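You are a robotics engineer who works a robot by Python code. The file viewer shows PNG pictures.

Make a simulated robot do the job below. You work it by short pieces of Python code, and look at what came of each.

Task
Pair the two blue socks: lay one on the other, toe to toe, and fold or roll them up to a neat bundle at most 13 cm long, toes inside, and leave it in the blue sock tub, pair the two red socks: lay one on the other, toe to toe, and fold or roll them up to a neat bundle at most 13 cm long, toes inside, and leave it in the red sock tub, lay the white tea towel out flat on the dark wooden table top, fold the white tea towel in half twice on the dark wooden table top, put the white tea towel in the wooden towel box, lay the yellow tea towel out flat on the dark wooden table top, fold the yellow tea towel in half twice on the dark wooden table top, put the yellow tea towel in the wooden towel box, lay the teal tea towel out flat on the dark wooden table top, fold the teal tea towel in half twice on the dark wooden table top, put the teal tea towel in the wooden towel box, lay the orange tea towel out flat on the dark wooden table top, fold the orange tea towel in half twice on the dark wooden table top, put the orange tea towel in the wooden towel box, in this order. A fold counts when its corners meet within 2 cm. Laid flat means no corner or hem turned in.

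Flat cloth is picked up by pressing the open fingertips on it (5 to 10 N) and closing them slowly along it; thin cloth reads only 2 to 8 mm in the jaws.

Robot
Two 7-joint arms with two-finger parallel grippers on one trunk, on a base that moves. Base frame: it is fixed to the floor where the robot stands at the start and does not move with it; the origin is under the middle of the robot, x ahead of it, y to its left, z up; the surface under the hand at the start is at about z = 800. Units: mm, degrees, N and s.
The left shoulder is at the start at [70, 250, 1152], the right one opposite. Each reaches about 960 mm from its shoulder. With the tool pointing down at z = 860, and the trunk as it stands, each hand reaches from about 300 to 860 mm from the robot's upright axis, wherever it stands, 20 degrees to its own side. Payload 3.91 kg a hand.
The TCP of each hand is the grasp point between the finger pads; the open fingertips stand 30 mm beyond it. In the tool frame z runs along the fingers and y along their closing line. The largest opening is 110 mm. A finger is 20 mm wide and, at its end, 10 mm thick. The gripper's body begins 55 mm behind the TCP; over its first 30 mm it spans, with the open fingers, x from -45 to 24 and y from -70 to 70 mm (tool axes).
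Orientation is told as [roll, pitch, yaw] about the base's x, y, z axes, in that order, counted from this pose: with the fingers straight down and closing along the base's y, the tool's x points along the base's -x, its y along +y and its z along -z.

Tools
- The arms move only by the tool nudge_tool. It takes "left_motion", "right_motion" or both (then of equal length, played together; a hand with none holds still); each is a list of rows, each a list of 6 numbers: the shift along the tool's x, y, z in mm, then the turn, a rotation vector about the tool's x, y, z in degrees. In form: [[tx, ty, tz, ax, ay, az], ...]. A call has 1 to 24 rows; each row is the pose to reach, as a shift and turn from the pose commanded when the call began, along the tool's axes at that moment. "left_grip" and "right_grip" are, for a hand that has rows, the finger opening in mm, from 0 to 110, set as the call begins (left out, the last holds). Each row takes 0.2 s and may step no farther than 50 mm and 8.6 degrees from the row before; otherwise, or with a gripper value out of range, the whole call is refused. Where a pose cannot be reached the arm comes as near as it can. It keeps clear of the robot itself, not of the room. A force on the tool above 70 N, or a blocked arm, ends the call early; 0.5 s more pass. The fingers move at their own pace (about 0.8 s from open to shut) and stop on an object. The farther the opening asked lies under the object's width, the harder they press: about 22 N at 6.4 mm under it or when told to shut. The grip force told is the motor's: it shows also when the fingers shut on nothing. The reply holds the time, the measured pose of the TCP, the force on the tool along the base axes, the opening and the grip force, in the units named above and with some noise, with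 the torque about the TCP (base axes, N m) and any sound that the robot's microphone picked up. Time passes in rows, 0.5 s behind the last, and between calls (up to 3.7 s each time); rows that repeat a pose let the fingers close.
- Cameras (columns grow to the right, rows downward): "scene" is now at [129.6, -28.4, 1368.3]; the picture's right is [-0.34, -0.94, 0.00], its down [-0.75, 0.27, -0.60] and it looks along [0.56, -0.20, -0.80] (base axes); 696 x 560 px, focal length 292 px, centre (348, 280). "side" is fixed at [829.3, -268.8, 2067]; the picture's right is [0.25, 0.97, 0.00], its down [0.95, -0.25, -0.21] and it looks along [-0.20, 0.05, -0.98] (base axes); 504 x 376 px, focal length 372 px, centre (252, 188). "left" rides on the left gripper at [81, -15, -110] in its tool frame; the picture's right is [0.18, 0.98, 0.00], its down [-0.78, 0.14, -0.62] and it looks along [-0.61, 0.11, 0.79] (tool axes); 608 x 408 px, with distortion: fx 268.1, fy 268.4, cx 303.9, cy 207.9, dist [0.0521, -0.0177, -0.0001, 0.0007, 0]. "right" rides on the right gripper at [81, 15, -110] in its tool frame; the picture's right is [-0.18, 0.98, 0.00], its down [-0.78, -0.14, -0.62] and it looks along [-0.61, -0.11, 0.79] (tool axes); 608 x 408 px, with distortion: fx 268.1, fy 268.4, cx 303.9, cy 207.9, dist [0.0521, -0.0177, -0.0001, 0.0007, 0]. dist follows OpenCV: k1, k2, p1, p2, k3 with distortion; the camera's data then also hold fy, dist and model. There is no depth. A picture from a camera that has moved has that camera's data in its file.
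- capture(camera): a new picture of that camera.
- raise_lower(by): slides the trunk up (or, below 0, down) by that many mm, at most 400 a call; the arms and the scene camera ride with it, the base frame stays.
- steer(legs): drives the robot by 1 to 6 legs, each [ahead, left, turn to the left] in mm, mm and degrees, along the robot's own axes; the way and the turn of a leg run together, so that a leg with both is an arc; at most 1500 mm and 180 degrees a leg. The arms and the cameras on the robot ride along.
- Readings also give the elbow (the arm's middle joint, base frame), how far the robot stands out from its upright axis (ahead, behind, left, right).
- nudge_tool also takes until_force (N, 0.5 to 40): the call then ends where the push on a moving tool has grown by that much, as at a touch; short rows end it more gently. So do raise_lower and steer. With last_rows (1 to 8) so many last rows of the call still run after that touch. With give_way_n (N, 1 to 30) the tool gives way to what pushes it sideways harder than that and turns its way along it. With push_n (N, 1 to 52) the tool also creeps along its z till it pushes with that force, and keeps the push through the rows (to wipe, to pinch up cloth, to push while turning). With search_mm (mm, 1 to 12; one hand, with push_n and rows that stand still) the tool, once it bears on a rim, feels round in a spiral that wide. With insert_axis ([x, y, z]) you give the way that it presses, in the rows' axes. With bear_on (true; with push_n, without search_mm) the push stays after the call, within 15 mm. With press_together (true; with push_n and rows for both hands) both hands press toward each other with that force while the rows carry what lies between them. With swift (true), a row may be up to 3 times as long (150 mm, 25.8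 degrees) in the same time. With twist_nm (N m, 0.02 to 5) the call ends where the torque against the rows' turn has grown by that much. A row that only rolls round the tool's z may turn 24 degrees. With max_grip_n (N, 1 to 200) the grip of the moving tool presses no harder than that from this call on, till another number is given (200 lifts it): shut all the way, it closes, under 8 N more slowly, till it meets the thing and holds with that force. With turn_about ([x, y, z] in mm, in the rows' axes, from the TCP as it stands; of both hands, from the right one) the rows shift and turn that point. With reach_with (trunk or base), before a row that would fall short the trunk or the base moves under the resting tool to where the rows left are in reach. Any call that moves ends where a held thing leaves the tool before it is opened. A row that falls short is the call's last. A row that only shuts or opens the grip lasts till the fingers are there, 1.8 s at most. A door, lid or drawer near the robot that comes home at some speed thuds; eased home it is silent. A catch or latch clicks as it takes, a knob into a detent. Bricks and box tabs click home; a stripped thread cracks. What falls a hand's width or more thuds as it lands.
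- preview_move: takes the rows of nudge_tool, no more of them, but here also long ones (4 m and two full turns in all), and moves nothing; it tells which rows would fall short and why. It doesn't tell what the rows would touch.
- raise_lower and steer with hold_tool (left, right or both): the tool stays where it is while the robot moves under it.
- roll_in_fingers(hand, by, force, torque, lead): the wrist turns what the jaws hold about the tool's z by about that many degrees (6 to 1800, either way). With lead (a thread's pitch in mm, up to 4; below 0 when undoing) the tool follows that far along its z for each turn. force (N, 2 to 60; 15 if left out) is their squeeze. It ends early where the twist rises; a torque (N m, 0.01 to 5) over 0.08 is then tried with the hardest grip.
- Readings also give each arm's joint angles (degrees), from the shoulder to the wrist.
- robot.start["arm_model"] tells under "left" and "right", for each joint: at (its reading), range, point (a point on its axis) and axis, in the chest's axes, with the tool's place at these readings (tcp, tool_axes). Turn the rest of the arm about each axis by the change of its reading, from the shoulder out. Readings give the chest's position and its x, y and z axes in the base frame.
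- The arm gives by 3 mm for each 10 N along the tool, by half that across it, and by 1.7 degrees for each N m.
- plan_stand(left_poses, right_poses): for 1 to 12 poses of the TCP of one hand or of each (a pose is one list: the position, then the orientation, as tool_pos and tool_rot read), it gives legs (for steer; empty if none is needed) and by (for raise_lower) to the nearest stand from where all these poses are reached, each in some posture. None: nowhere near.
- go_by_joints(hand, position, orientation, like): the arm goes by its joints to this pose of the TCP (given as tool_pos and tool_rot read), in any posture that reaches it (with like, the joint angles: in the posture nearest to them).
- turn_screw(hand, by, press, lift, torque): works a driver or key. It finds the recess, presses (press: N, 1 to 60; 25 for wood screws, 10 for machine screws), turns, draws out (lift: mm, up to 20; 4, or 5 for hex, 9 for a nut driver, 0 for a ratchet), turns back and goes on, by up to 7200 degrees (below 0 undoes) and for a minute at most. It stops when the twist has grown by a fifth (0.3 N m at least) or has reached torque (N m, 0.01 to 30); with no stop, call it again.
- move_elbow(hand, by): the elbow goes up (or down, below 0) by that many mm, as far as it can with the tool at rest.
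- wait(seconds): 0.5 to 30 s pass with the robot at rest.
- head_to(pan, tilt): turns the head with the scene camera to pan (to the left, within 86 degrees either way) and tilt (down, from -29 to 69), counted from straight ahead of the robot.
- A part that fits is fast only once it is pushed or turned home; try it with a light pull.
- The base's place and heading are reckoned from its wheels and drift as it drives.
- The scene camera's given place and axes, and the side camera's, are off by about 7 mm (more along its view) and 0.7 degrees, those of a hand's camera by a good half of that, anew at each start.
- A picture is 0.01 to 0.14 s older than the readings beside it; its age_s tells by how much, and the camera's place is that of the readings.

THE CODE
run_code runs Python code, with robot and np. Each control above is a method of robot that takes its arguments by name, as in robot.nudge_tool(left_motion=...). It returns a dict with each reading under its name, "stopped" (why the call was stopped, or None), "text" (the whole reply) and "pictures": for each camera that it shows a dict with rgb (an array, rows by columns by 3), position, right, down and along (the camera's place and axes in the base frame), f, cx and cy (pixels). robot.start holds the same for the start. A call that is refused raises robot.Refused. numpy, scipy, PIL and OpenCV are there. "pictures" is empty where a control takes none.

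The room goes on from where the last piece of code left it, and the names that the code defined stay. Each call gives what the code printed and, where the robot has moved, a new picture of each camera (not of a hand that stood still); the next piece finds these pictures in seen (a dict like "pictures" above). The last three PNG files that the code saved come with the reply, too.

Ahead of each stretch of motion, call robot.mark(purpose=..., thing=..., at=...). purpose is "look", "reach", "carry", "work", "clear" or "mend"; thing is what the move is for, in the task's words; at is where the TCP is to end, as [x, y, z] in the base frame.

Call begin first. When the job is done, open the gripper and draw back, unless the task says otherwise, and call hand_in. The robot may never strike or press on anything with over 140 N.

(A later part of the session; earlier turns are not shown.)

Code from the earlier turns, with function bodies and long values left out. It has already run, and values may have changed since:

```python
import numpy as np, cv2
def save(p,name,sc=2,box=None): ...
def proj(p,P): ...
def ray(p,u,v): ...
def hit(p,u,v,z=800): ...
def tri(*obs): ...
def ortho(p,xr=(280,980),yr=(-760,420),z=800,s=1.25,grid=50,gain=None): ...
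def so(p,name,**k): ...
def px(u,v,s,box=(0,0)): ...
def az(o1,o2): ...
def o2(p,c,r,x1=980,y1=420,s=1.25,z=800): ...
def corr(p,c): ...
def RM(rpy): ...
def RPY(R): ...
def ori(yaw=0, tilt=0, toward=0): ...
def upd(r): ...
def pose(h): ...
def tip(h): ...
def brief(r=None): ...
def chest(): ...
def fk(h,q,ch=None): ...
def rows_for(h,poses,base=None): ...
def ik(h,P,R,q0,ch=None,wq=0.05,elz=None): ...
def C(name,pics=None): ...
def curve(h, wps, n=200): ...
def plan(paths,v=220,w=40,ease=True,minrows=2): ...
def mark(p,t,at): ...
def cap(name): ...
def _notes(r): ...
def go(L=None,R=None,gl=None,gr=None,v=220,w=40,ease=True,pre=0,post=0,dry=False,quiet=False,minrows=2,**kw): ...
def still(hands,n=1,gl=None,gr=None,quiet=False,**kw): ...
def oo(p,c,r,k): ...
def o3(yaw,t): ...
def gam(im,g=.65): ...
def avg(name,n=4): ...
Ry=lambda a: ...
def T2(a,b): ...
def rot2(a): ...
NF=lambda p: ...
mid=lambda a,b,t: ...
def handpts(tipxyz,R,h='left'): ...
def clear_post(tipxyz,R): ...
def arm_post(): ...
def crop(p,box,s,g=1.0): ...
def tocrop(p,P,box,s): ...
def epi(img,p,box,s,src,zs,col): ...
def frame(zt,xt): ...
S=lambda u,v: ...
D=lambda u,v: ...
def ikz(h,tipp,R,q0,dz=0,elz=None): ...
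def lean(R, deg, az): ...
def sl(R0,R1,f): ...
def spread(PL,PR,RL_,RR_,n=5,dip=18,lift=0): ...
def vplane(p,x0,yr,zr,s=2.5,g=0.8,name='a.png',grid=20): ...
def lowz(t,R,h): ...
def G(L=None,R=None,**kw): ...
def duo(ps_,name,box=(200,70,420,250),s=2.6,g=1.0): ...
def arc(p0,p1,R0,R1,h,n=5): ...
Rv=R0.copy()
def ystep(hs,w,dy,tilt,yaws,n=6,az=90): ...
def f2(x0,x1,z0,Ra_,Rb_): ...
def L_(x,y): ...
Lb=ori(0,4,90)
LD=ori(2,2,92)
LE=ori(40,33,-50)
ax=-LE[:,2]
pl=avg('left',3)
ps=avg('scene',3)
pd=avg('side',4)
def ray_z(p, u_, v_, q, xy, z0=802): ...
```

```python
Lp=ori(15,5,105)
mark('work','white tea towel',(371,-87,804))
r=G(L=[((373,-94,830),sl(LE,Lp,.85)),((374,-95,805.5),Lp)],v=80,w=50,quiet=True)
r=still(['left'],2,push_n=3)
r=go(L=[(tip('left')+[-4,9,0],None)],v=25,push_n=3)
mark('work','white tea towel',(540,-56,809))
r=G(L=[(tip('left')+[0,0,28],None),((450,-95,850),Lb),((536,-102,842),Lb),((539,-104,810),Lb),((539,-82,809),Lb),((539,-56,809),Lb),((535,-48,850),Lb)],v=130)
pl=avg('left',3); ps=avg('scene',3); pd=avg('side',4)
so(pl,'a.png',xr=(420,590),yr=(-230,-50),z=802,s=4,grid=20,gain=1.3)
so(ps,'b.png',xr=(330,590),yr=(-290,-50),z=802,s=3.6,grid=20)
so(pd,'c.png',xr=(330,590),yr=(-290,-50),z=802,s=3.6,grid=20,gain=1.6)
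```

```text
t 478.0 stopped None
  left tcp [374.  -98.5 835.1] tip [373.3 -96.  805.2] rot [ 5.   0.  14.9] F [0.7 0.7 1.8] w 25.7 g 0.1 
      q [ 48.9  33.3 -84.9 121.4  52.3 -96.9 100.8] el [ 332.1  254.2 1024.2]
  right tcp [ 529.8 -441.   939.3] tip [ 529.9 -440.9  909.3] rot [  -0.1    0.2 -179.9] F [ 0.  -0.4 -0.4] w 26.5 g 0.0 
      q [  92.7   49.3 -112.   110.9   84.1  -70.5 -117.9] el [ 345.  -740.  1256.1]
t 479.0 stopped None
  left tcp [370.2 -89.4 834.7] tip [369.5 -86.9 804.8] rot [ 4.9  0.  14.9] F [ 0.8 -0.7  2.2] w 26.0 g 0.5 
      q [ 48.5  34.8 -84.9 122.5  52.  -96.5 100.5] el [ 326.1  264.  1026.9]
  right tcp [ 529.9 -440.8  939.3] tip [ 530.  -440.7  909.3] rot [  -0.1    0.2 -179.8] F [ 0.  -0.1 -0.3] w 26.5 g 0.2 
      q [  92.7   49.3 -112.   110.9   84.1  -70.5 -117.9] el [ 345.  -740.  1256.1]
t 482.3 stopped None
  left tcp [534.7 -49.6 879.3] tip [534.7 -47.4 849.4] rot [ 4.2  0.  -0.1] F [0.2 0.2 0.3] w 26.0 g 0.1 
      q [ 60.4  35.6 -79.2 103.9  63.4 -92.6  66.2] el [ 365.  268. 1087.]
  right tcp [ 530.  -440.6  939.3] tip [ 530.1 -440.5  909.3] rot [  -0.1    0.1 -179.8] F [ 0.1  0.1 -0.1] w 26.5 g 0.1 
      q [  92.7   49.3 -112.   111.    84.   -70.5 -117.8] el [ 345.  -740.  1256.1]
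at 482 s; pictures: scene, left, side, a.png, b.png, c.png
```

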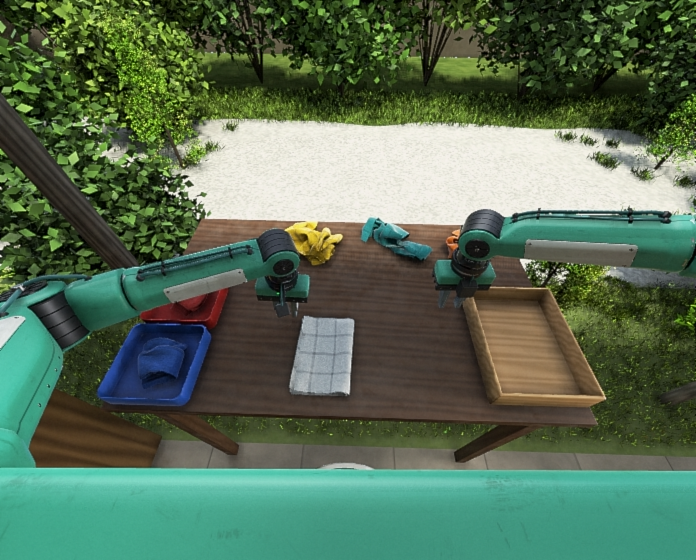

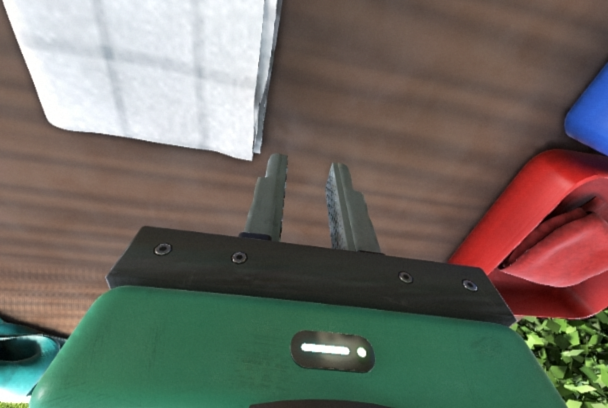

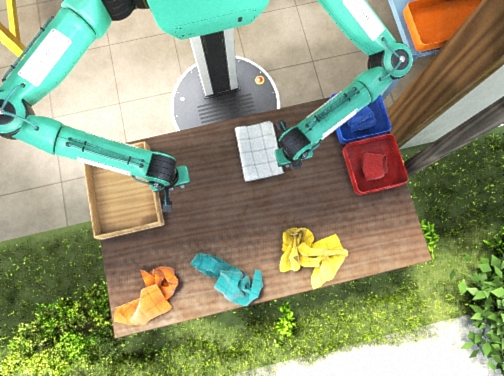

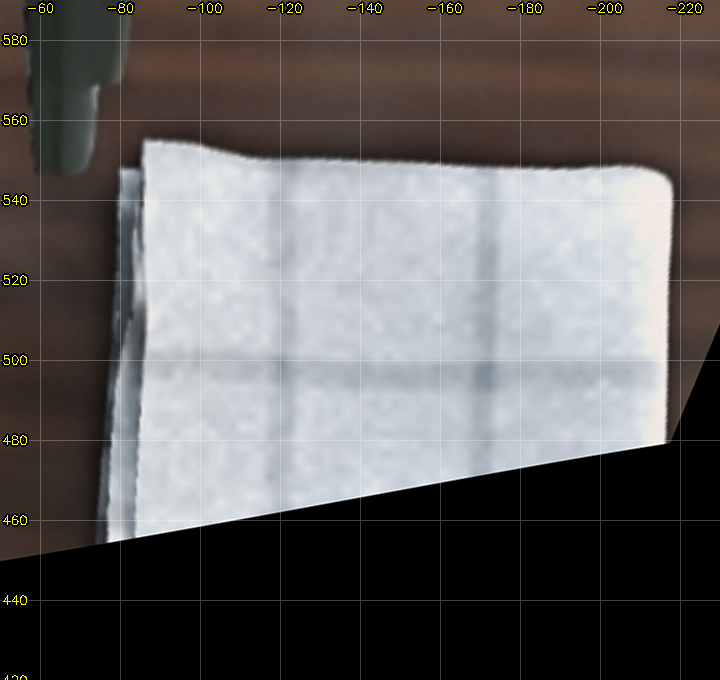

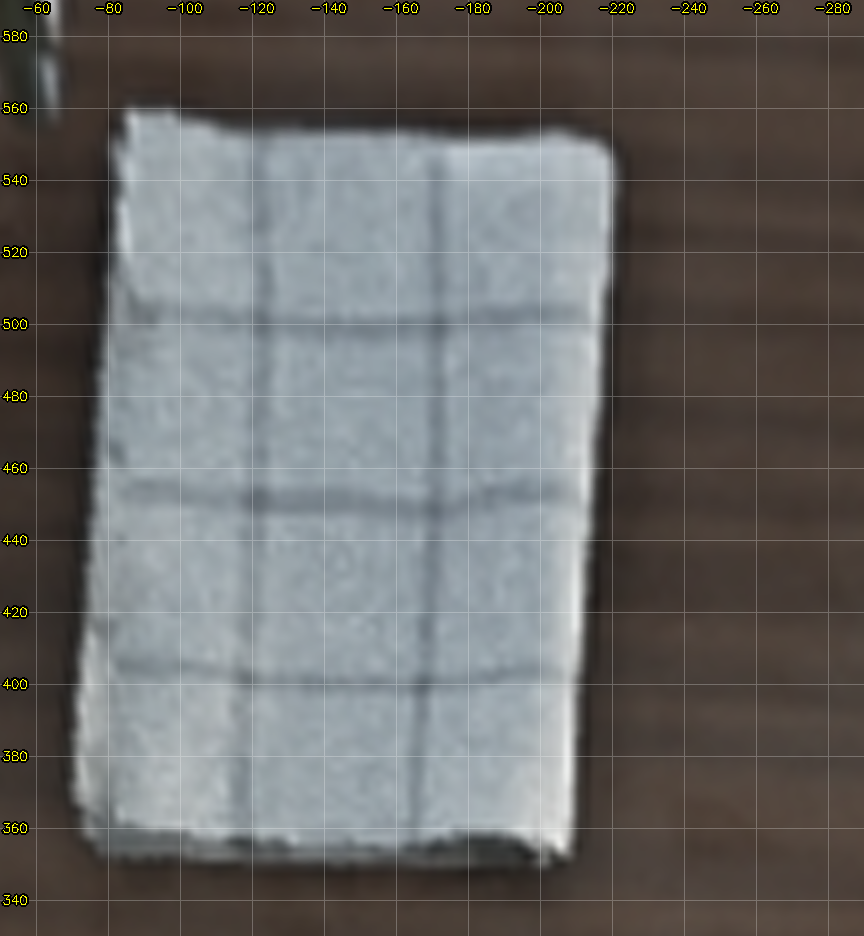

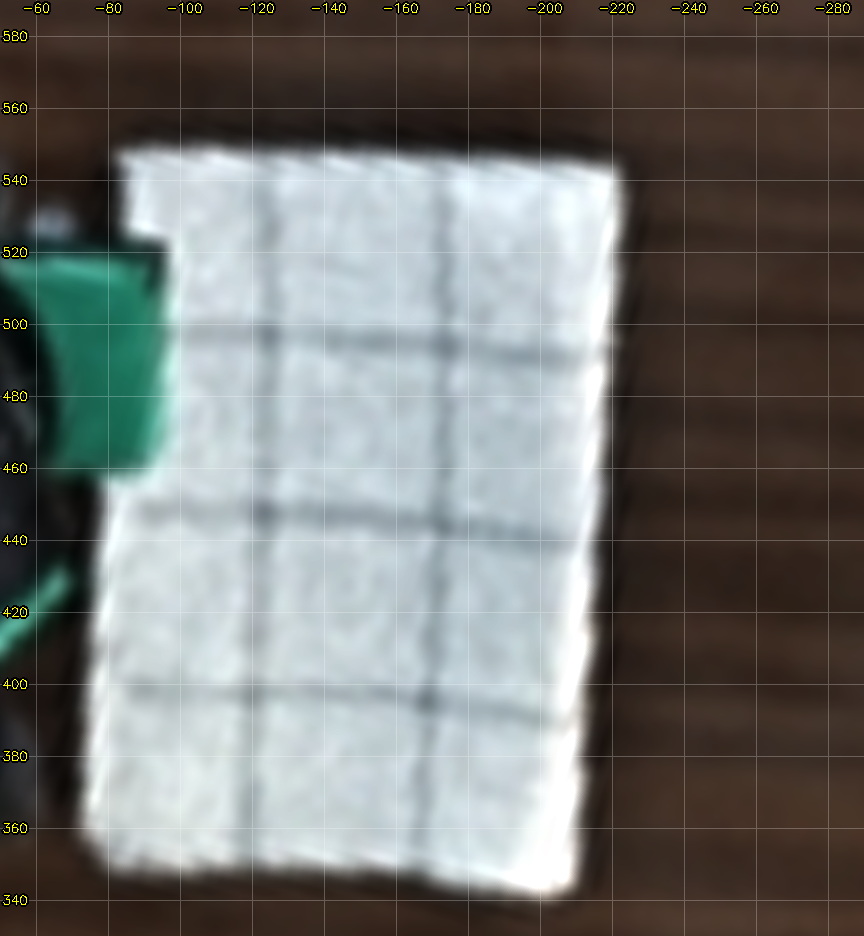

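```python
save(ps,'a.png',6,box=(455,275,615,420))
save(gam(pd['rgb'],1.3),'b.png',8,box=(75,130,180,250))
pr=avg('right',3)
save(pr,'c.png',2)
```

```text
at 482 s; pictures: a.png, b.png, c.png
```

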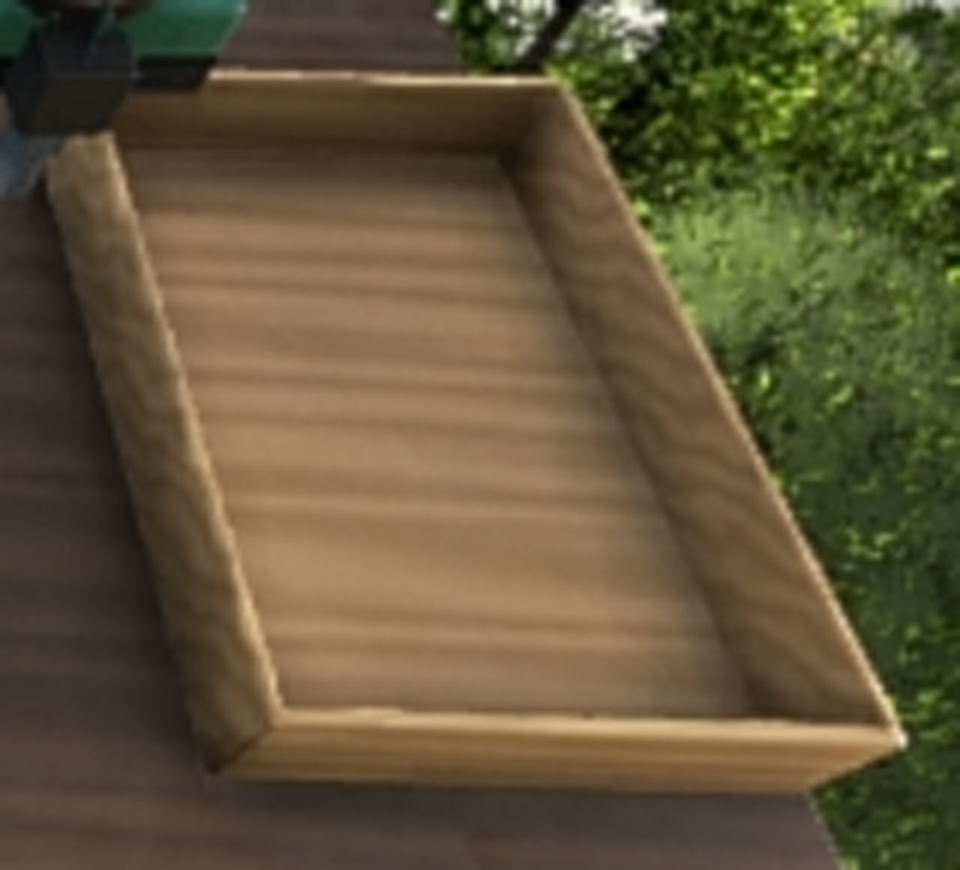

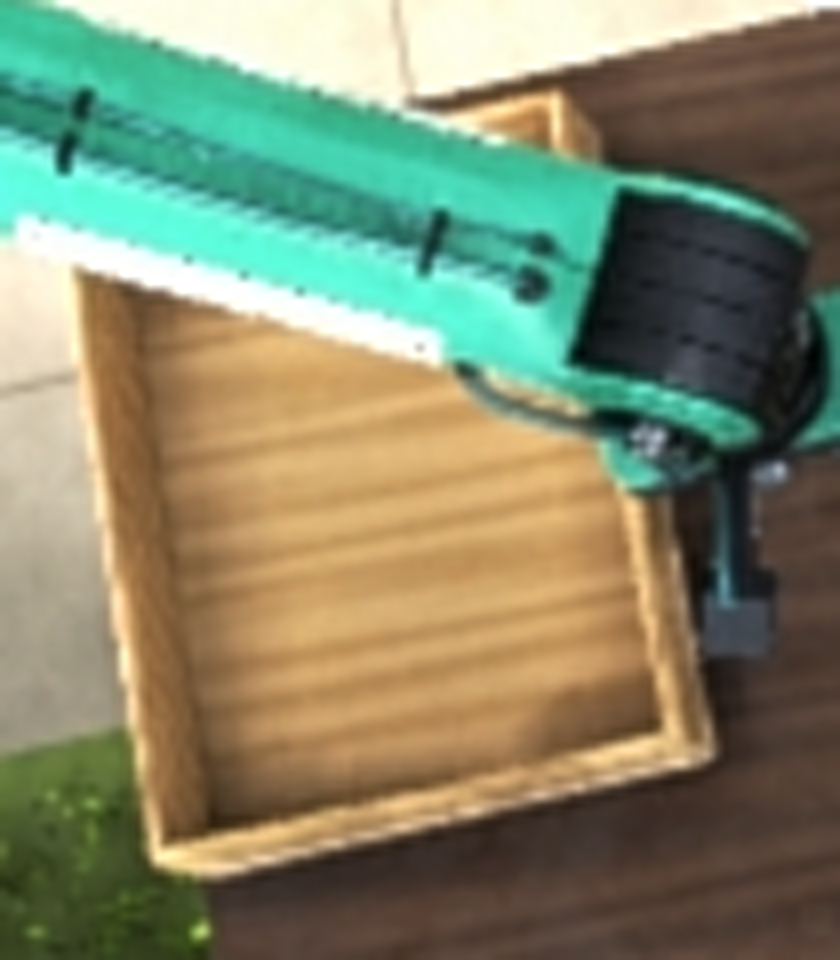

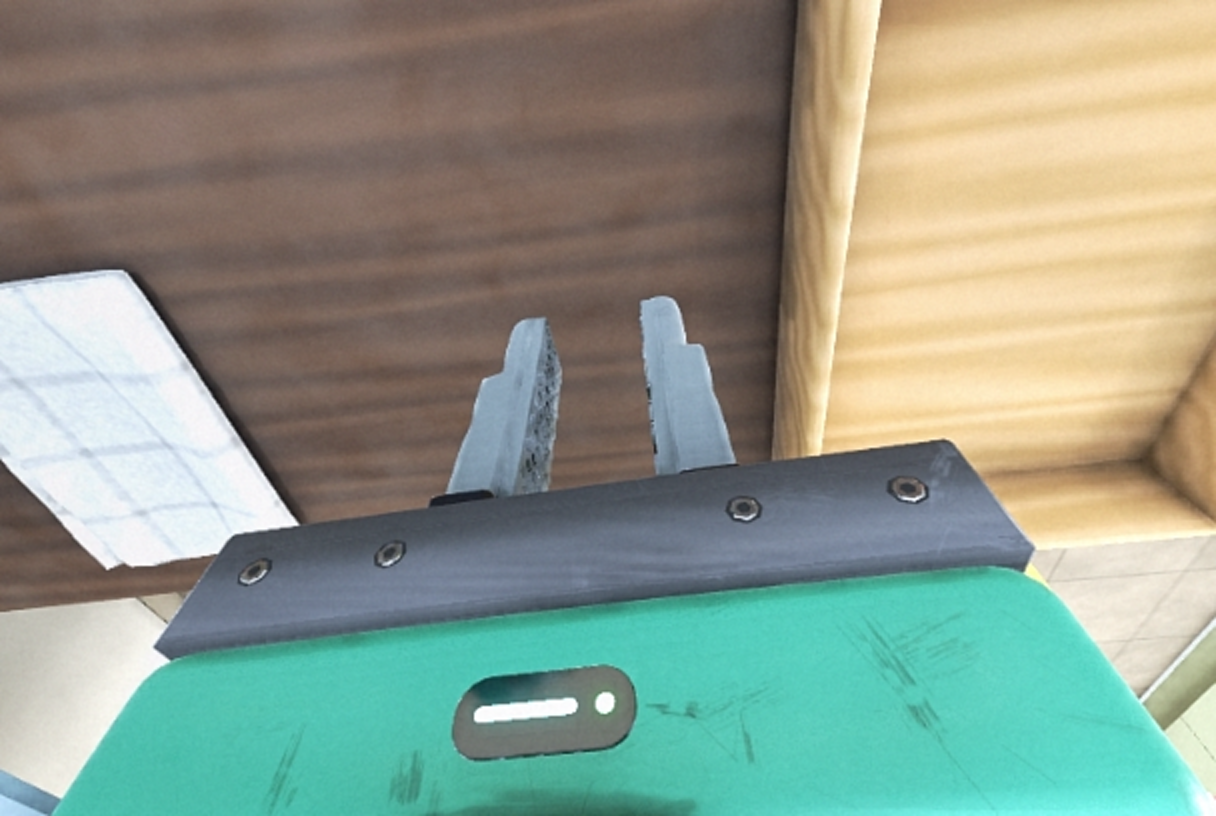

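```python
S_=lambda x,y:(ps,455+x/6-0.42,275+y/6-0.42); D2=lambda x,y:(pd,75+x/8-0.44,130+y/8-0.44)
print('rim NL',tri(S_(277,718),D2(557,97)))
print('rim FR',tri(S_(560,82),D2(155,862)))
print('floor FR',tri(S_(500,152),D2(212,828)))
print('outer foot NL',hit(*S_(210,775),800), hit(*D2(600,135),800))
for z in (805,810): print(z,'floor FR',hit(*S_(500,152),z),'floor right near',hit(*S_(752,712),z),'floor NR(rightcam)',hit(pr,1150/2,462/2,z+5), 'floor far left', hit(*S_(125,148),z))
for z in (850,860,870): print(z,'rim NR',hit(*S_(895,730),z),'rim NL',hit(*S_(277,718),z),'left rim far',hit(*S_(108,135),z), 'FL side',hit(*D2(662,735),z),'FR side',hit(*D2(160,855),z))
so(ps,'a.png',xr=(300,680),yr=(-800,-450),z=807,s=2.6,grid=20)
so(ps,'b.png',xr=(300,680),yr=(-800,-450),z=860,s=2.6,grid=20)
```

```text
rim NL (array([ 336.1, -521.9,  857.9]), [0.6035174537336563, 0.6035174537337225])
rim FR (array([ 615.1, -741.4,  859.2]), [1.8553603720369123, 1.8553603720366671])
floor FR (array([ 601.5, -728.5,  824.1]), [3.130860997882208, 3.130860997882327])
outer foot NL [ 334.5 -519.9  800. ] [ 334.5 -519.5  800. ]
805 floor FR [ 615.6 -740.5  805. ] floor right near [ 357.2 -729.5  805. ] floor NR(rightcam) [ 335.  -726.9  810. ] floor far left [ 616.  -563.8  805. ]
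810 floor FR [ 612.  -736.4  810. ] floor right near [ 355.5 -725.5  810. ] floor NR(rightcam) [ 340.7 -721.2  815. ] floor far left [ 612.3 -561.1  810. ]
850 rim NR [ 336.3 -740.9  850. ] rim NL [ 338.9 -525.4  850. ] left rim far [ 590.4 -533.6  850. ] FL side [ 614.  -536.1  850. ] FR side [ 610.2 -744.4  850. ]
860 rim NR [ 333.1 -732.2  860. ] rim NL [ 335.6 -520.1  860. ] left rim far [ 583.1 -528.2  860. ] FL side [ 615.8 -533.9  860. ] FR side [ 612.1 -740.5  860. ]
870 rim NR [ 329.9 -723.5  870. ] rim NL [ 332.3 -514.9  870. ] left rim far [ 575.7 -522.8  870. ] FL side [ 617.6 -531.7  870. ] FR side [ 613.9 -736.6  870. ]
at 482 s; pictures: a.png, b.png
```

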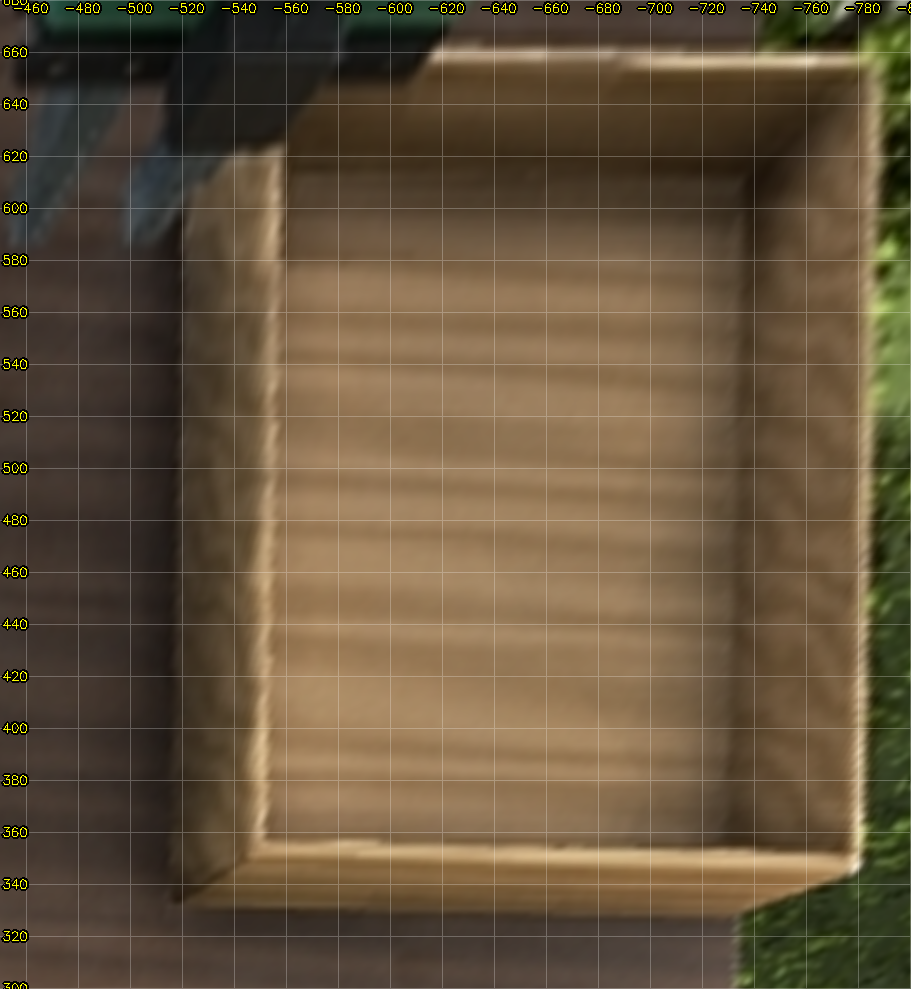

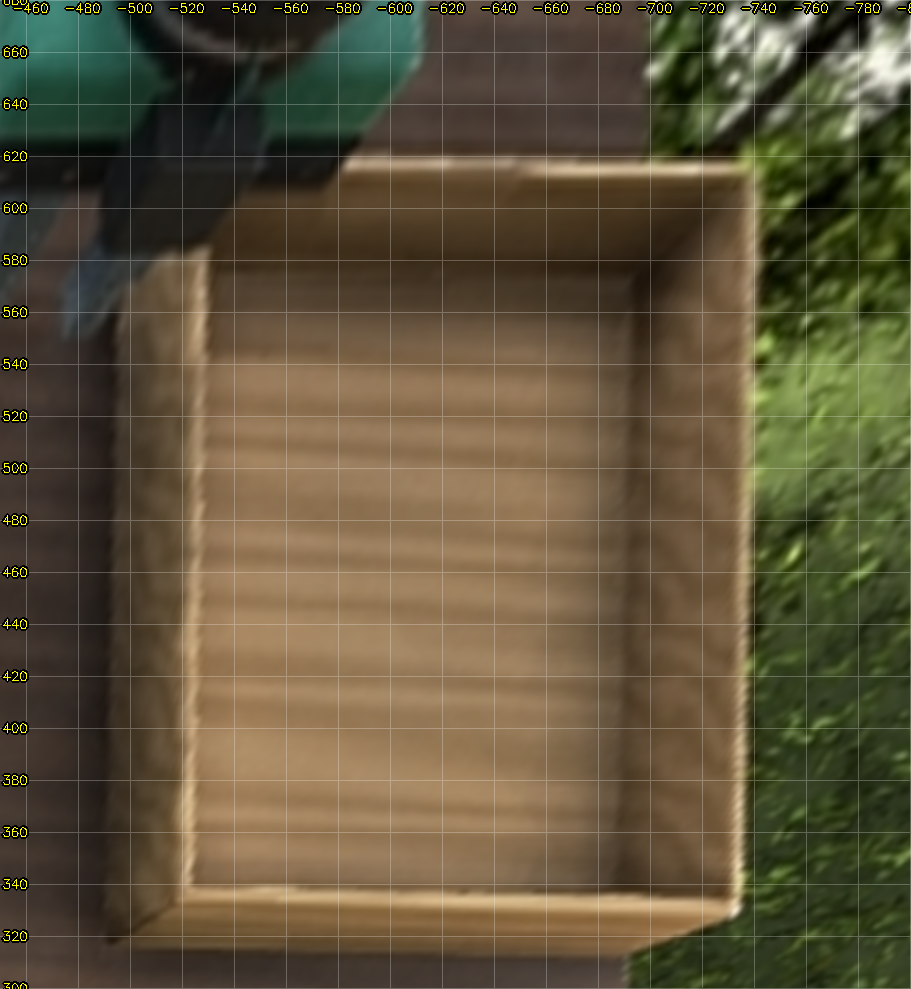

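```python
Rs=ori(177,5,87)
mark('reach','white tea towel',(445,-197,812))
r=G(R=[((480,-300,895),sl(Rv,Rs,.6)),((447,-205,868),Rs),((445,-197,842),Rs)],L=[((560,-10,900),Lb),((600,20,930),Lb),((620,30,940),Lb)],gr=42,v=200)
pr=avg('right',3)
so(pr,'a.png',xr=(340,520),yr=(-260,-60),z=815,s=4.5,grid=10,gain=1.3)
```

```text
t 485.3 stopped None
  left tcp [619.9  28.5 969.3] tip [619.8  30.6 939.4] rot [4.1 0.1 0. ] F [0.3 0.1 0.3] w 26.0 g 0.1 
      q [ 69.5  39.9 -73.9  94.4  71.9 -96.8  51.6] el [ 372.2  293.  1143.2]
  right tcp [ 446.5 -199.8  871.8] tip [ 446.6 -197.3  841.9] rot [ -4.8  -0.1 176.9] F [ 0.2  0.2 -0.5] w 42.4 g 0.0 
      q [  81.4   19.7 -110.1  109.9   73.   -66.8  -82.4] el [ 447.9 -566.  1186. ]
at 485 s; pictures: scene, right, left, side, a.png
```

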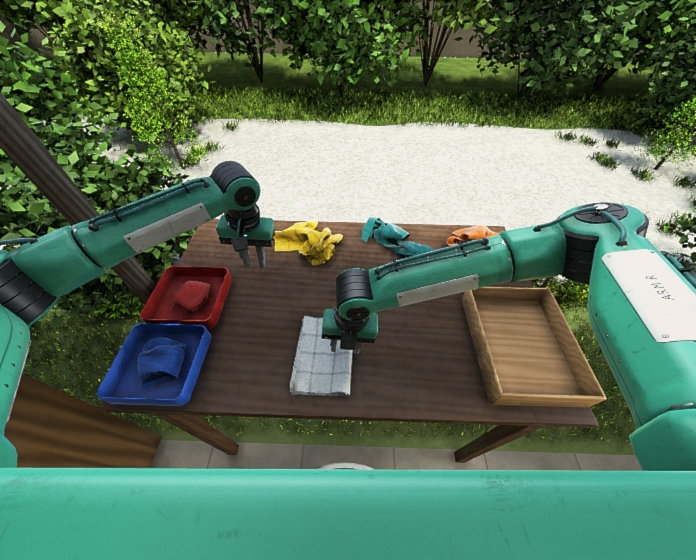

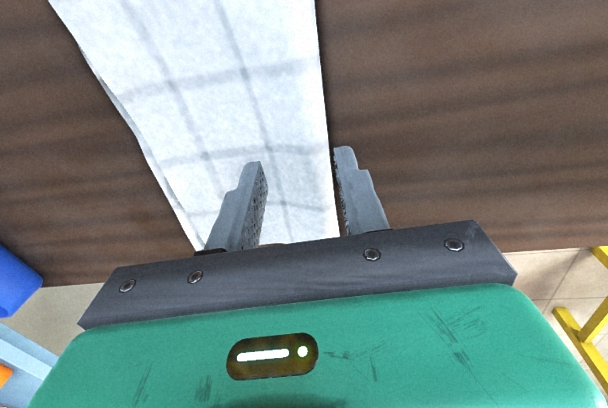

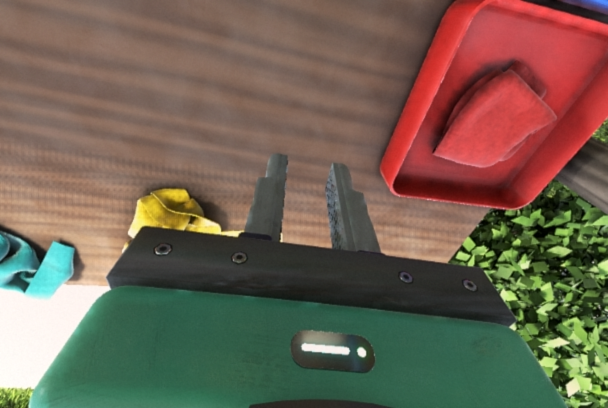

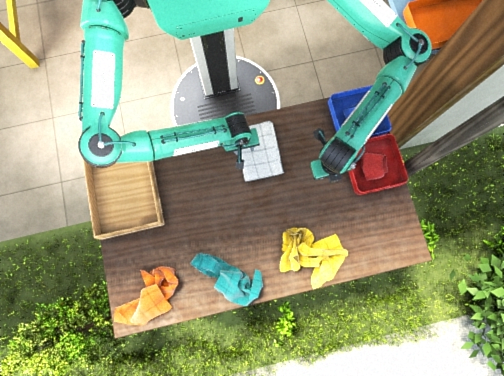

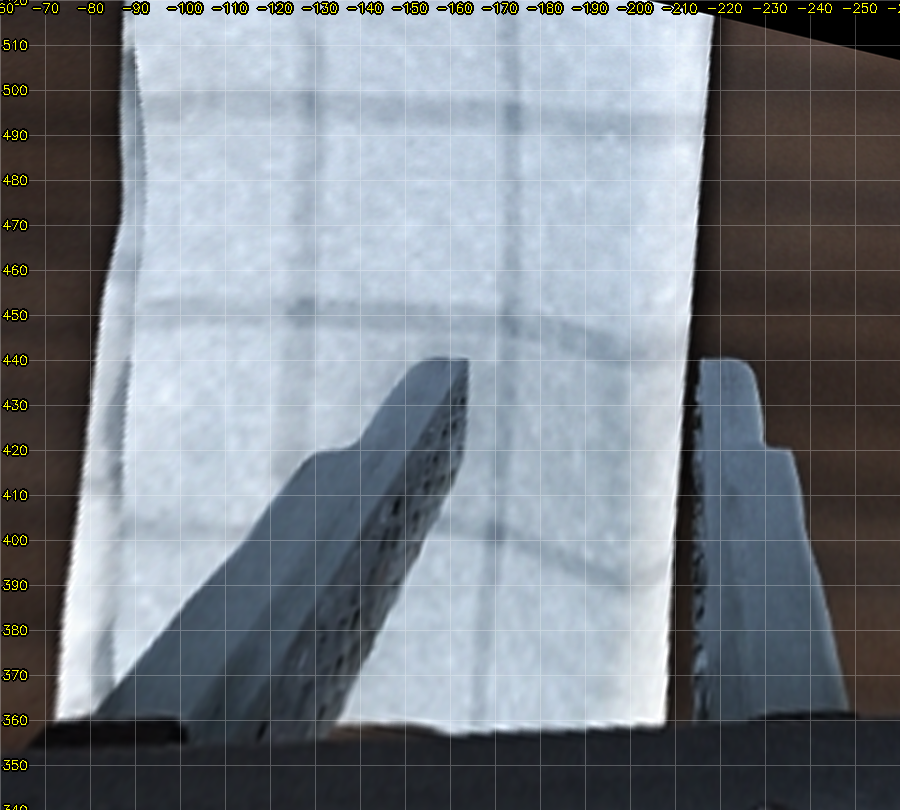

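```python
r=G(R=[((444,-197,812),Rs)],v=60,quiet=True)
r=still(['right'],3,push_n=6)
pA=avg('right',2)
t0=tip('right'); d=np.array([np.cos(np.radians(87)),np.sin(np.radians(87)),0])
r=go(R=[(t0+15*d,ori(177,8,87))],gr=0,v=19,ease=False,push_n=6,max_grip_n=21,post=2)
pr=avg('right',3); ps=avg('scene',3)
duo([pA,pr],'a.png',box=(170,60,420,250),s=2.4)
so(ps,'b.png',xr=(330,590),yr=(-290,-50),z=802,s=3.6,grid=20)
```

```text
t 487.3 stopped None
  left tcp [619.9  28.6 969.4] tip [619.8  30.7 939.5] rot [4.1 0.1 0. ] F [0.3 0.1 0.3] w 26.0 g 0.1 
      q [ 69.5  39.9 -73.9  94.4  71.9 -96.8  51.6] el [ 372.2  293.  1143.2]
  right tcp [ 443.  -198.6  836.4] tip [ 443.3 -195.9  806.5] rot [ -5.2   0.3 177. ] F [0.7 0.3 1.3] w 42.4 g 0.0 
      q [  78.6   18.8 -112.6  107.6   69.3  -63.8  -81.8] el [ 446.  -559.7 1167. ]
t 488.6 stopped None
  left tcp [619.8  28.2 969.4] tip [619.7  30.3 939.5] rot [4.1 0.1 0. ] F [0.4 0.2 0.1] w 26.0 g 0.0 
      q [ 69.5  39.8 -73.9  94.3  71.9 -96.8  51.6] el [ 372.2  293.  1143.2]
  right tcp [ 444.7 -185.9  836.6] tip [ 444.7 -181.8  806.9] rot [ -7.9  -0.4 176.8] F [ 0.  -2.3  4.9] w 11.7 g 21.8 
      q [  77.7   18.5 -111.5  106.6   69.6  -61.9  -82.5] el [ 445.2 -558.  1161.1]
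at 489 s; pictures: scene, right, side, a.png, b.png
```

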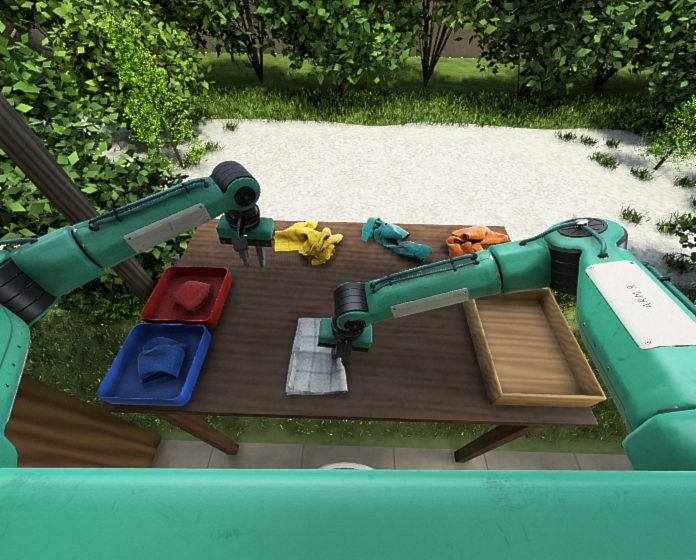

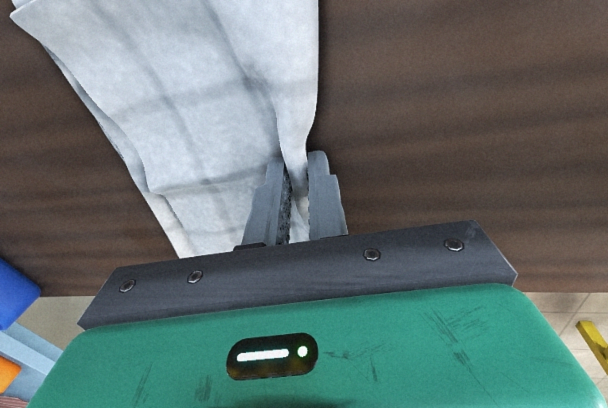

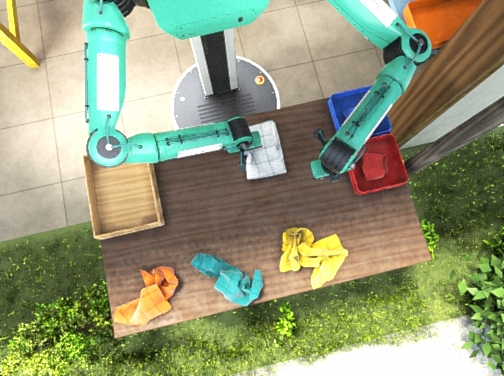

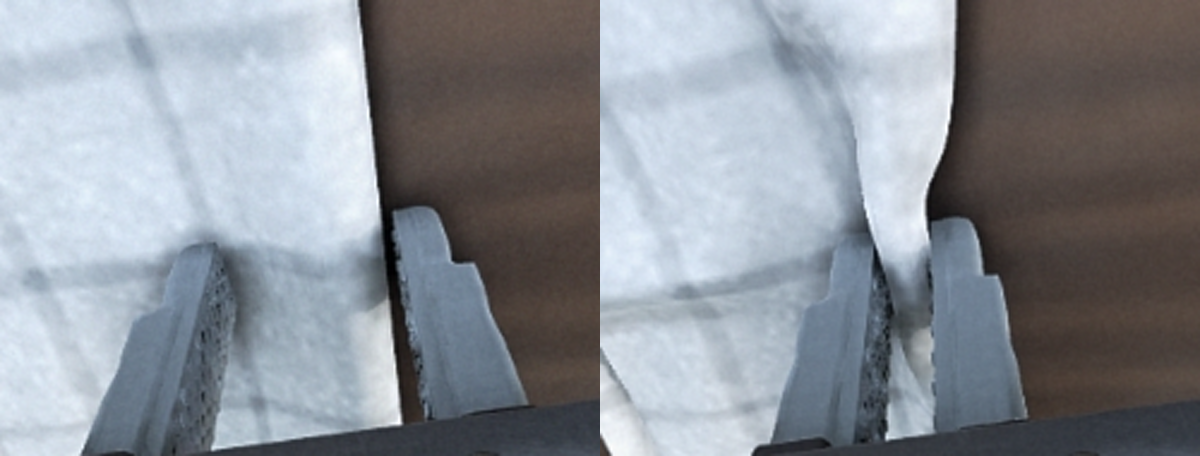

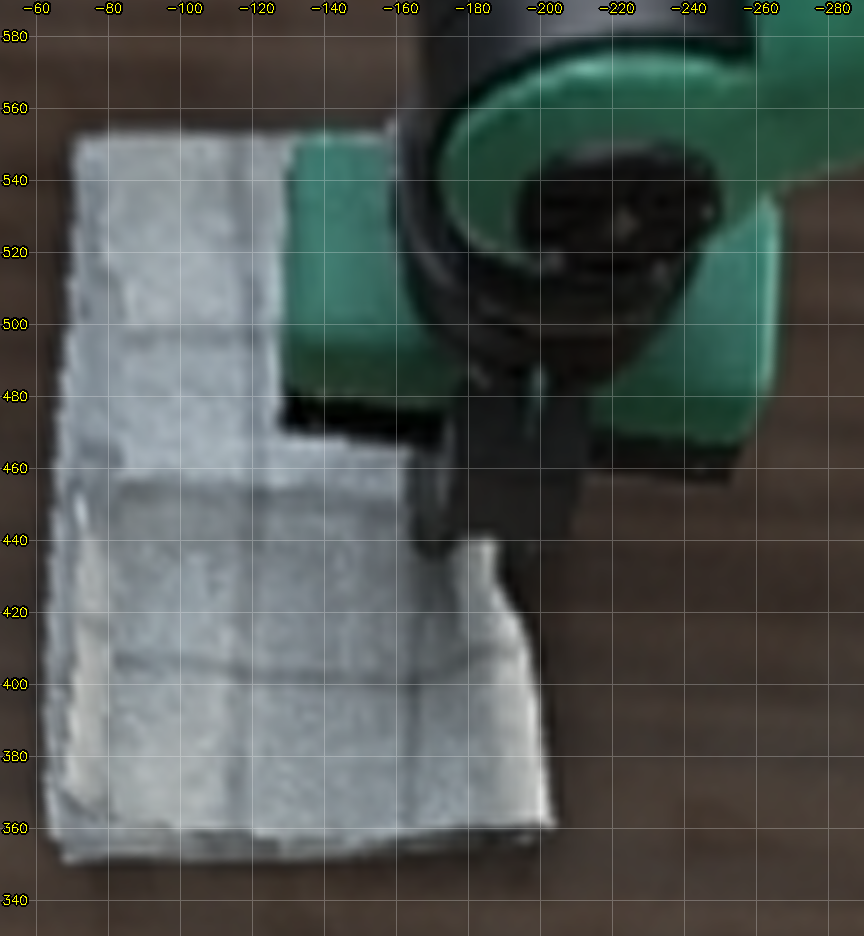

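```python
ps=avg('scene',8); pd=avg('side',8); pr=avg('right',4)
save(gam(ps['rgb'],1.1),'a.png',14,box=(278,350,350,402))
so(pr,'b.png',xr=(330,520),yr=(-230,-40),z=808,s=4.5,grid=10,gain=1.4)
so(pd,'c.png',xr=(330,590),yr=(-290,-30),z=802,s=3.6,grid=20,gain=2.2)
```

```text
at 489 s; pictures: a.png, b.png, c.png
```

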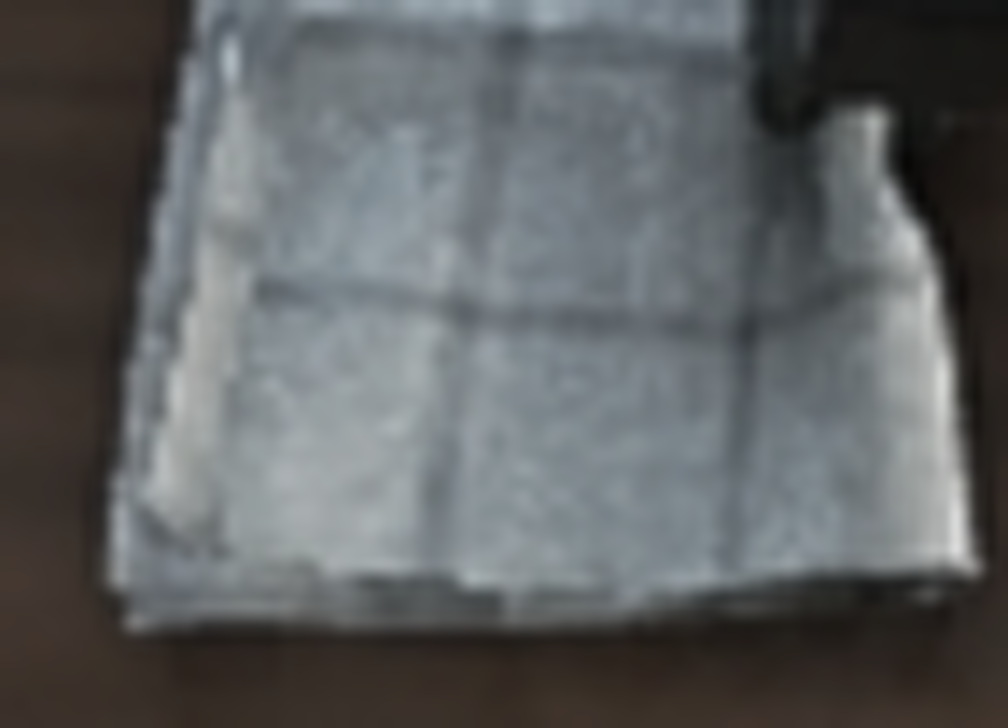

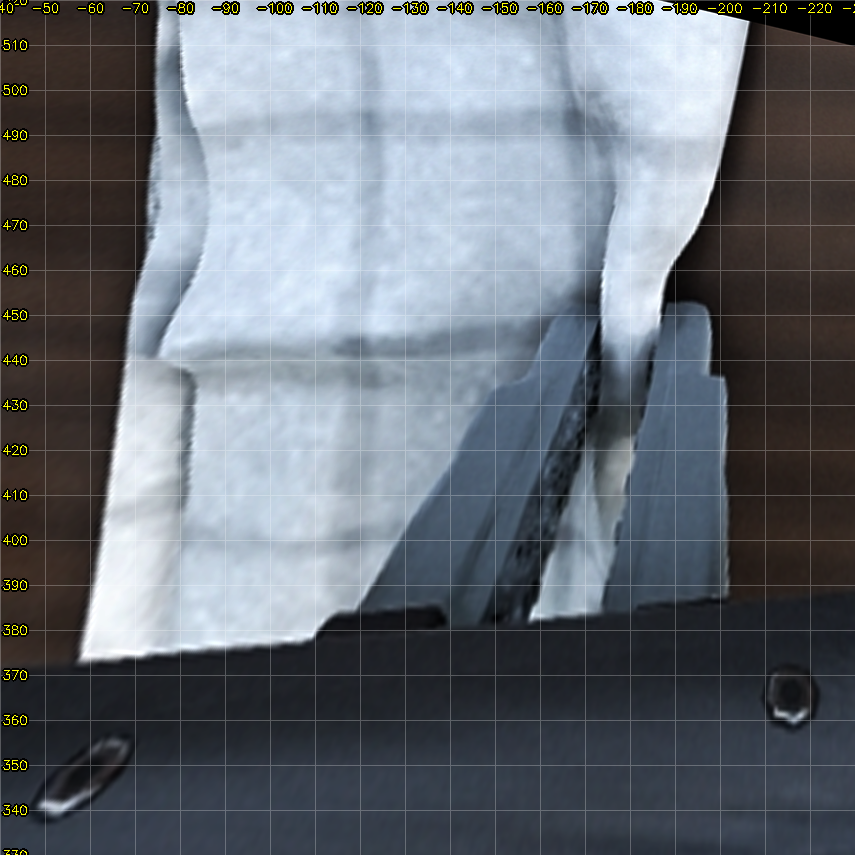

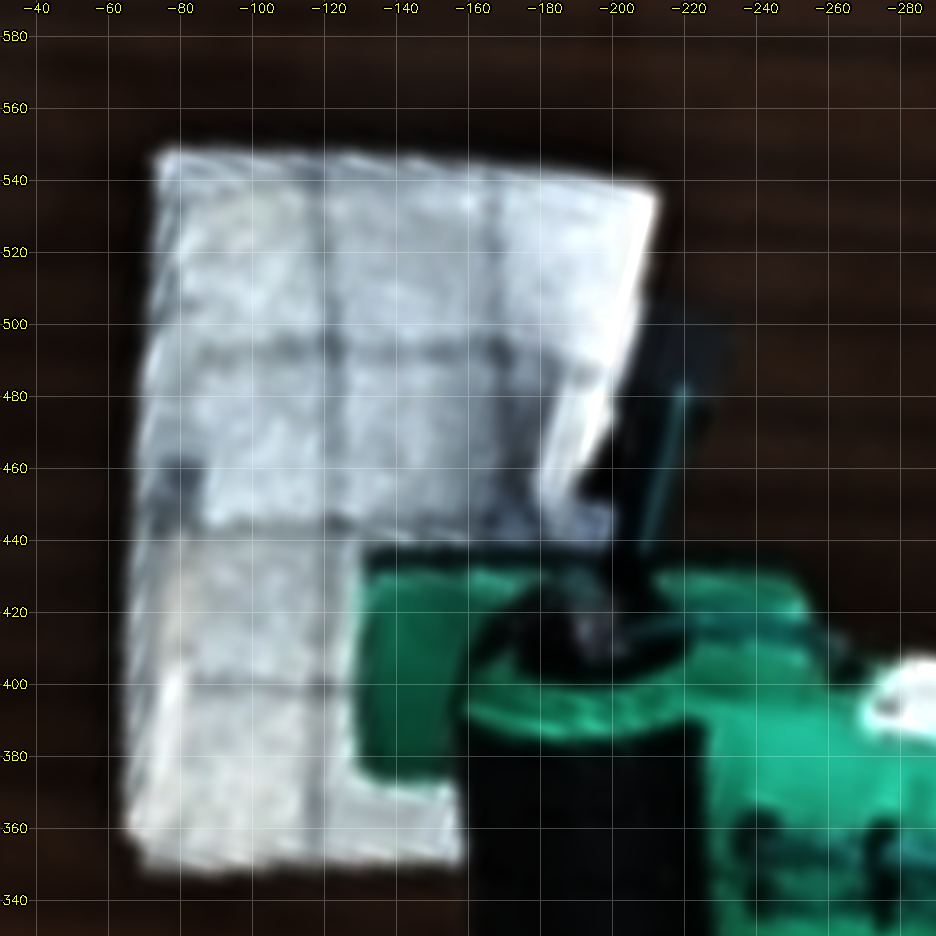

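```python
Rh=ori(178.5,10,88.5)
mark('carry','white tea towel',(490,-580,1010))
t0=tip('right')
r=G(R=[(t0+[0,12,50],None),((448,-150,930),Rh),((452,-170,1000),Rh),((470,-330,1025),Rh),((488,-540,1025),Rh),((492,-610,1020),Rh)],v=190,max_grip_n=200)
ps=avg('scene',3); pr=avg('right',3); pd=avg('side',3)
save(ps,'a.png',5,box=(450,200,640,420))
```

```text
t 493.3 stopped None
  left tcp [620.2  27.2 969.9] tip [620.1  29.4 940. ] rot [4.2 0.1 0. ] F [0.4 0.2 0.2] w 26.0 g 0.0 
      q [ 70.1  39.9 -74.5  94.2  72.4 -96.5  51.6] el [ 373.   292.9 1144.9]
  right tcp [ 491.3 -614.  1047.6] tip [ 491.6 -608.7 1018.1] rot [-10.2   0.3 178.7] F [ 0.3  0.2 -0.8] w 11.4 g 22.1 
      q [  95.8   78.7  -98.4  112.9   98.1  -80.8 -145.5] el [ 168.1 -837.  1255.8]
at 495 s; pictures: scene, right, side, a.png
```

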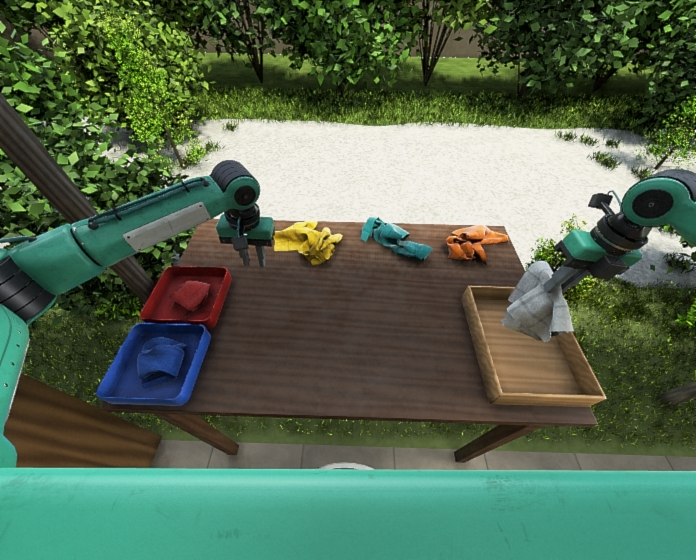

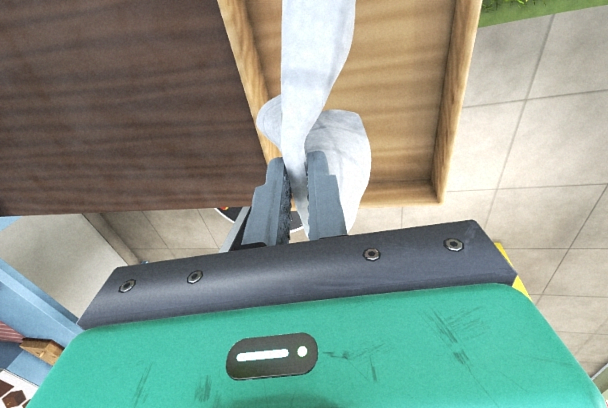

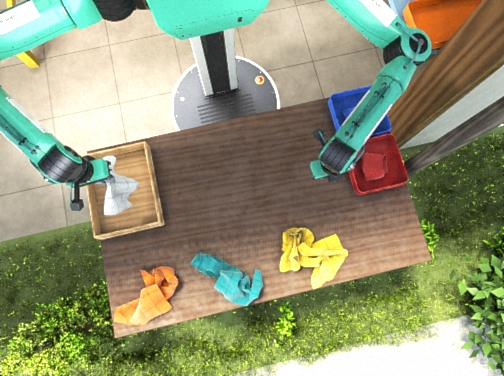

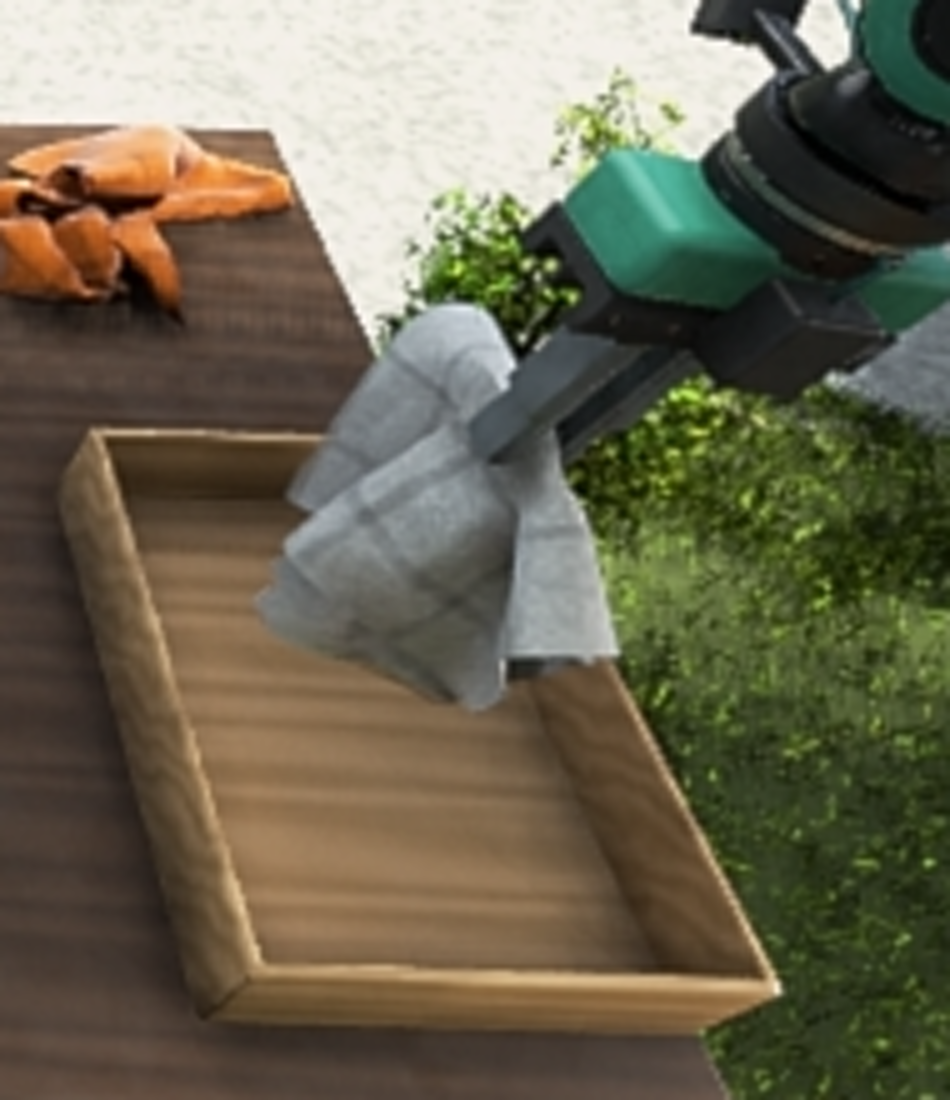

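```python
pd=avg('side',6)
save(gam(pd['rgb'],1.8),'a.png',11,box=(80,140,165,230))
save(gam(pr['rgb'],1.3),'b.png',4,box=(220,0,420,260))
S_=lambda x,y:(ps,450+x/5-0.4,200+y/5-0.4)
for n,(x,y) in dict(nearspine=(617,655),nearcorner=(480,708),belly=(260,600),belly2=(288,545),farcorner=(290,497),farspine=(455,305)).items():
    print(n,[hit(*S_(x,y),z).round(0).tolist() for z in (880,910,940,970,1000)])
so(pd,'c.png',xr=(330,630),yr=(-750,-480),z=930,s=3.4,grid=20,gain=1.8)
```

```text
nearspine [[474.0, -725.0, 880.0], [457.0, -698.0, 910.0], [439.0, -671.0, 940.0], [422.0, -645.0, 970.0], [405.0, -618.0, 1000.0]]
nearcorner [[446.0, -649.0, 880.0], [430.0, -627.0, 910.0], [414.0, -604.0, 940.0], [399.0, -581.0, 970.0], [383.0, -558.0, 1000.0]]
belly [[502.0, -569.0, 880.0], [483.0, -550.0, 910.0], [465.0, -531.0, 940.0], [446.0, -512.0, 970.0], [427.0, -494.0, 1000.0]]
belly2 [[533.0, -593.0, 880.0], [513.0, -573.0, 910.0], [493.0, -553.0, 940.0], [472.0, -533.0, 970.0], [452.0, -513.0, 1000.0]]
farcorner [[562.0, -604.0, 880.0], [540.0, -583.0, 910.0], [519.0, -563.0, 940.0], [497.0, -542.0, 970.0], [475.0, -522.0, 1000.0]]
farspine [[696.0, -742.0, 880.0], [667.0, -714.0, 910.0], [638.0, -687.0, 940.0], [610.0, -659.0, 970.0], [581.0, -632.0, 1000.0]]
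at 496 s; pictures: a.png, b.png, c.png
```

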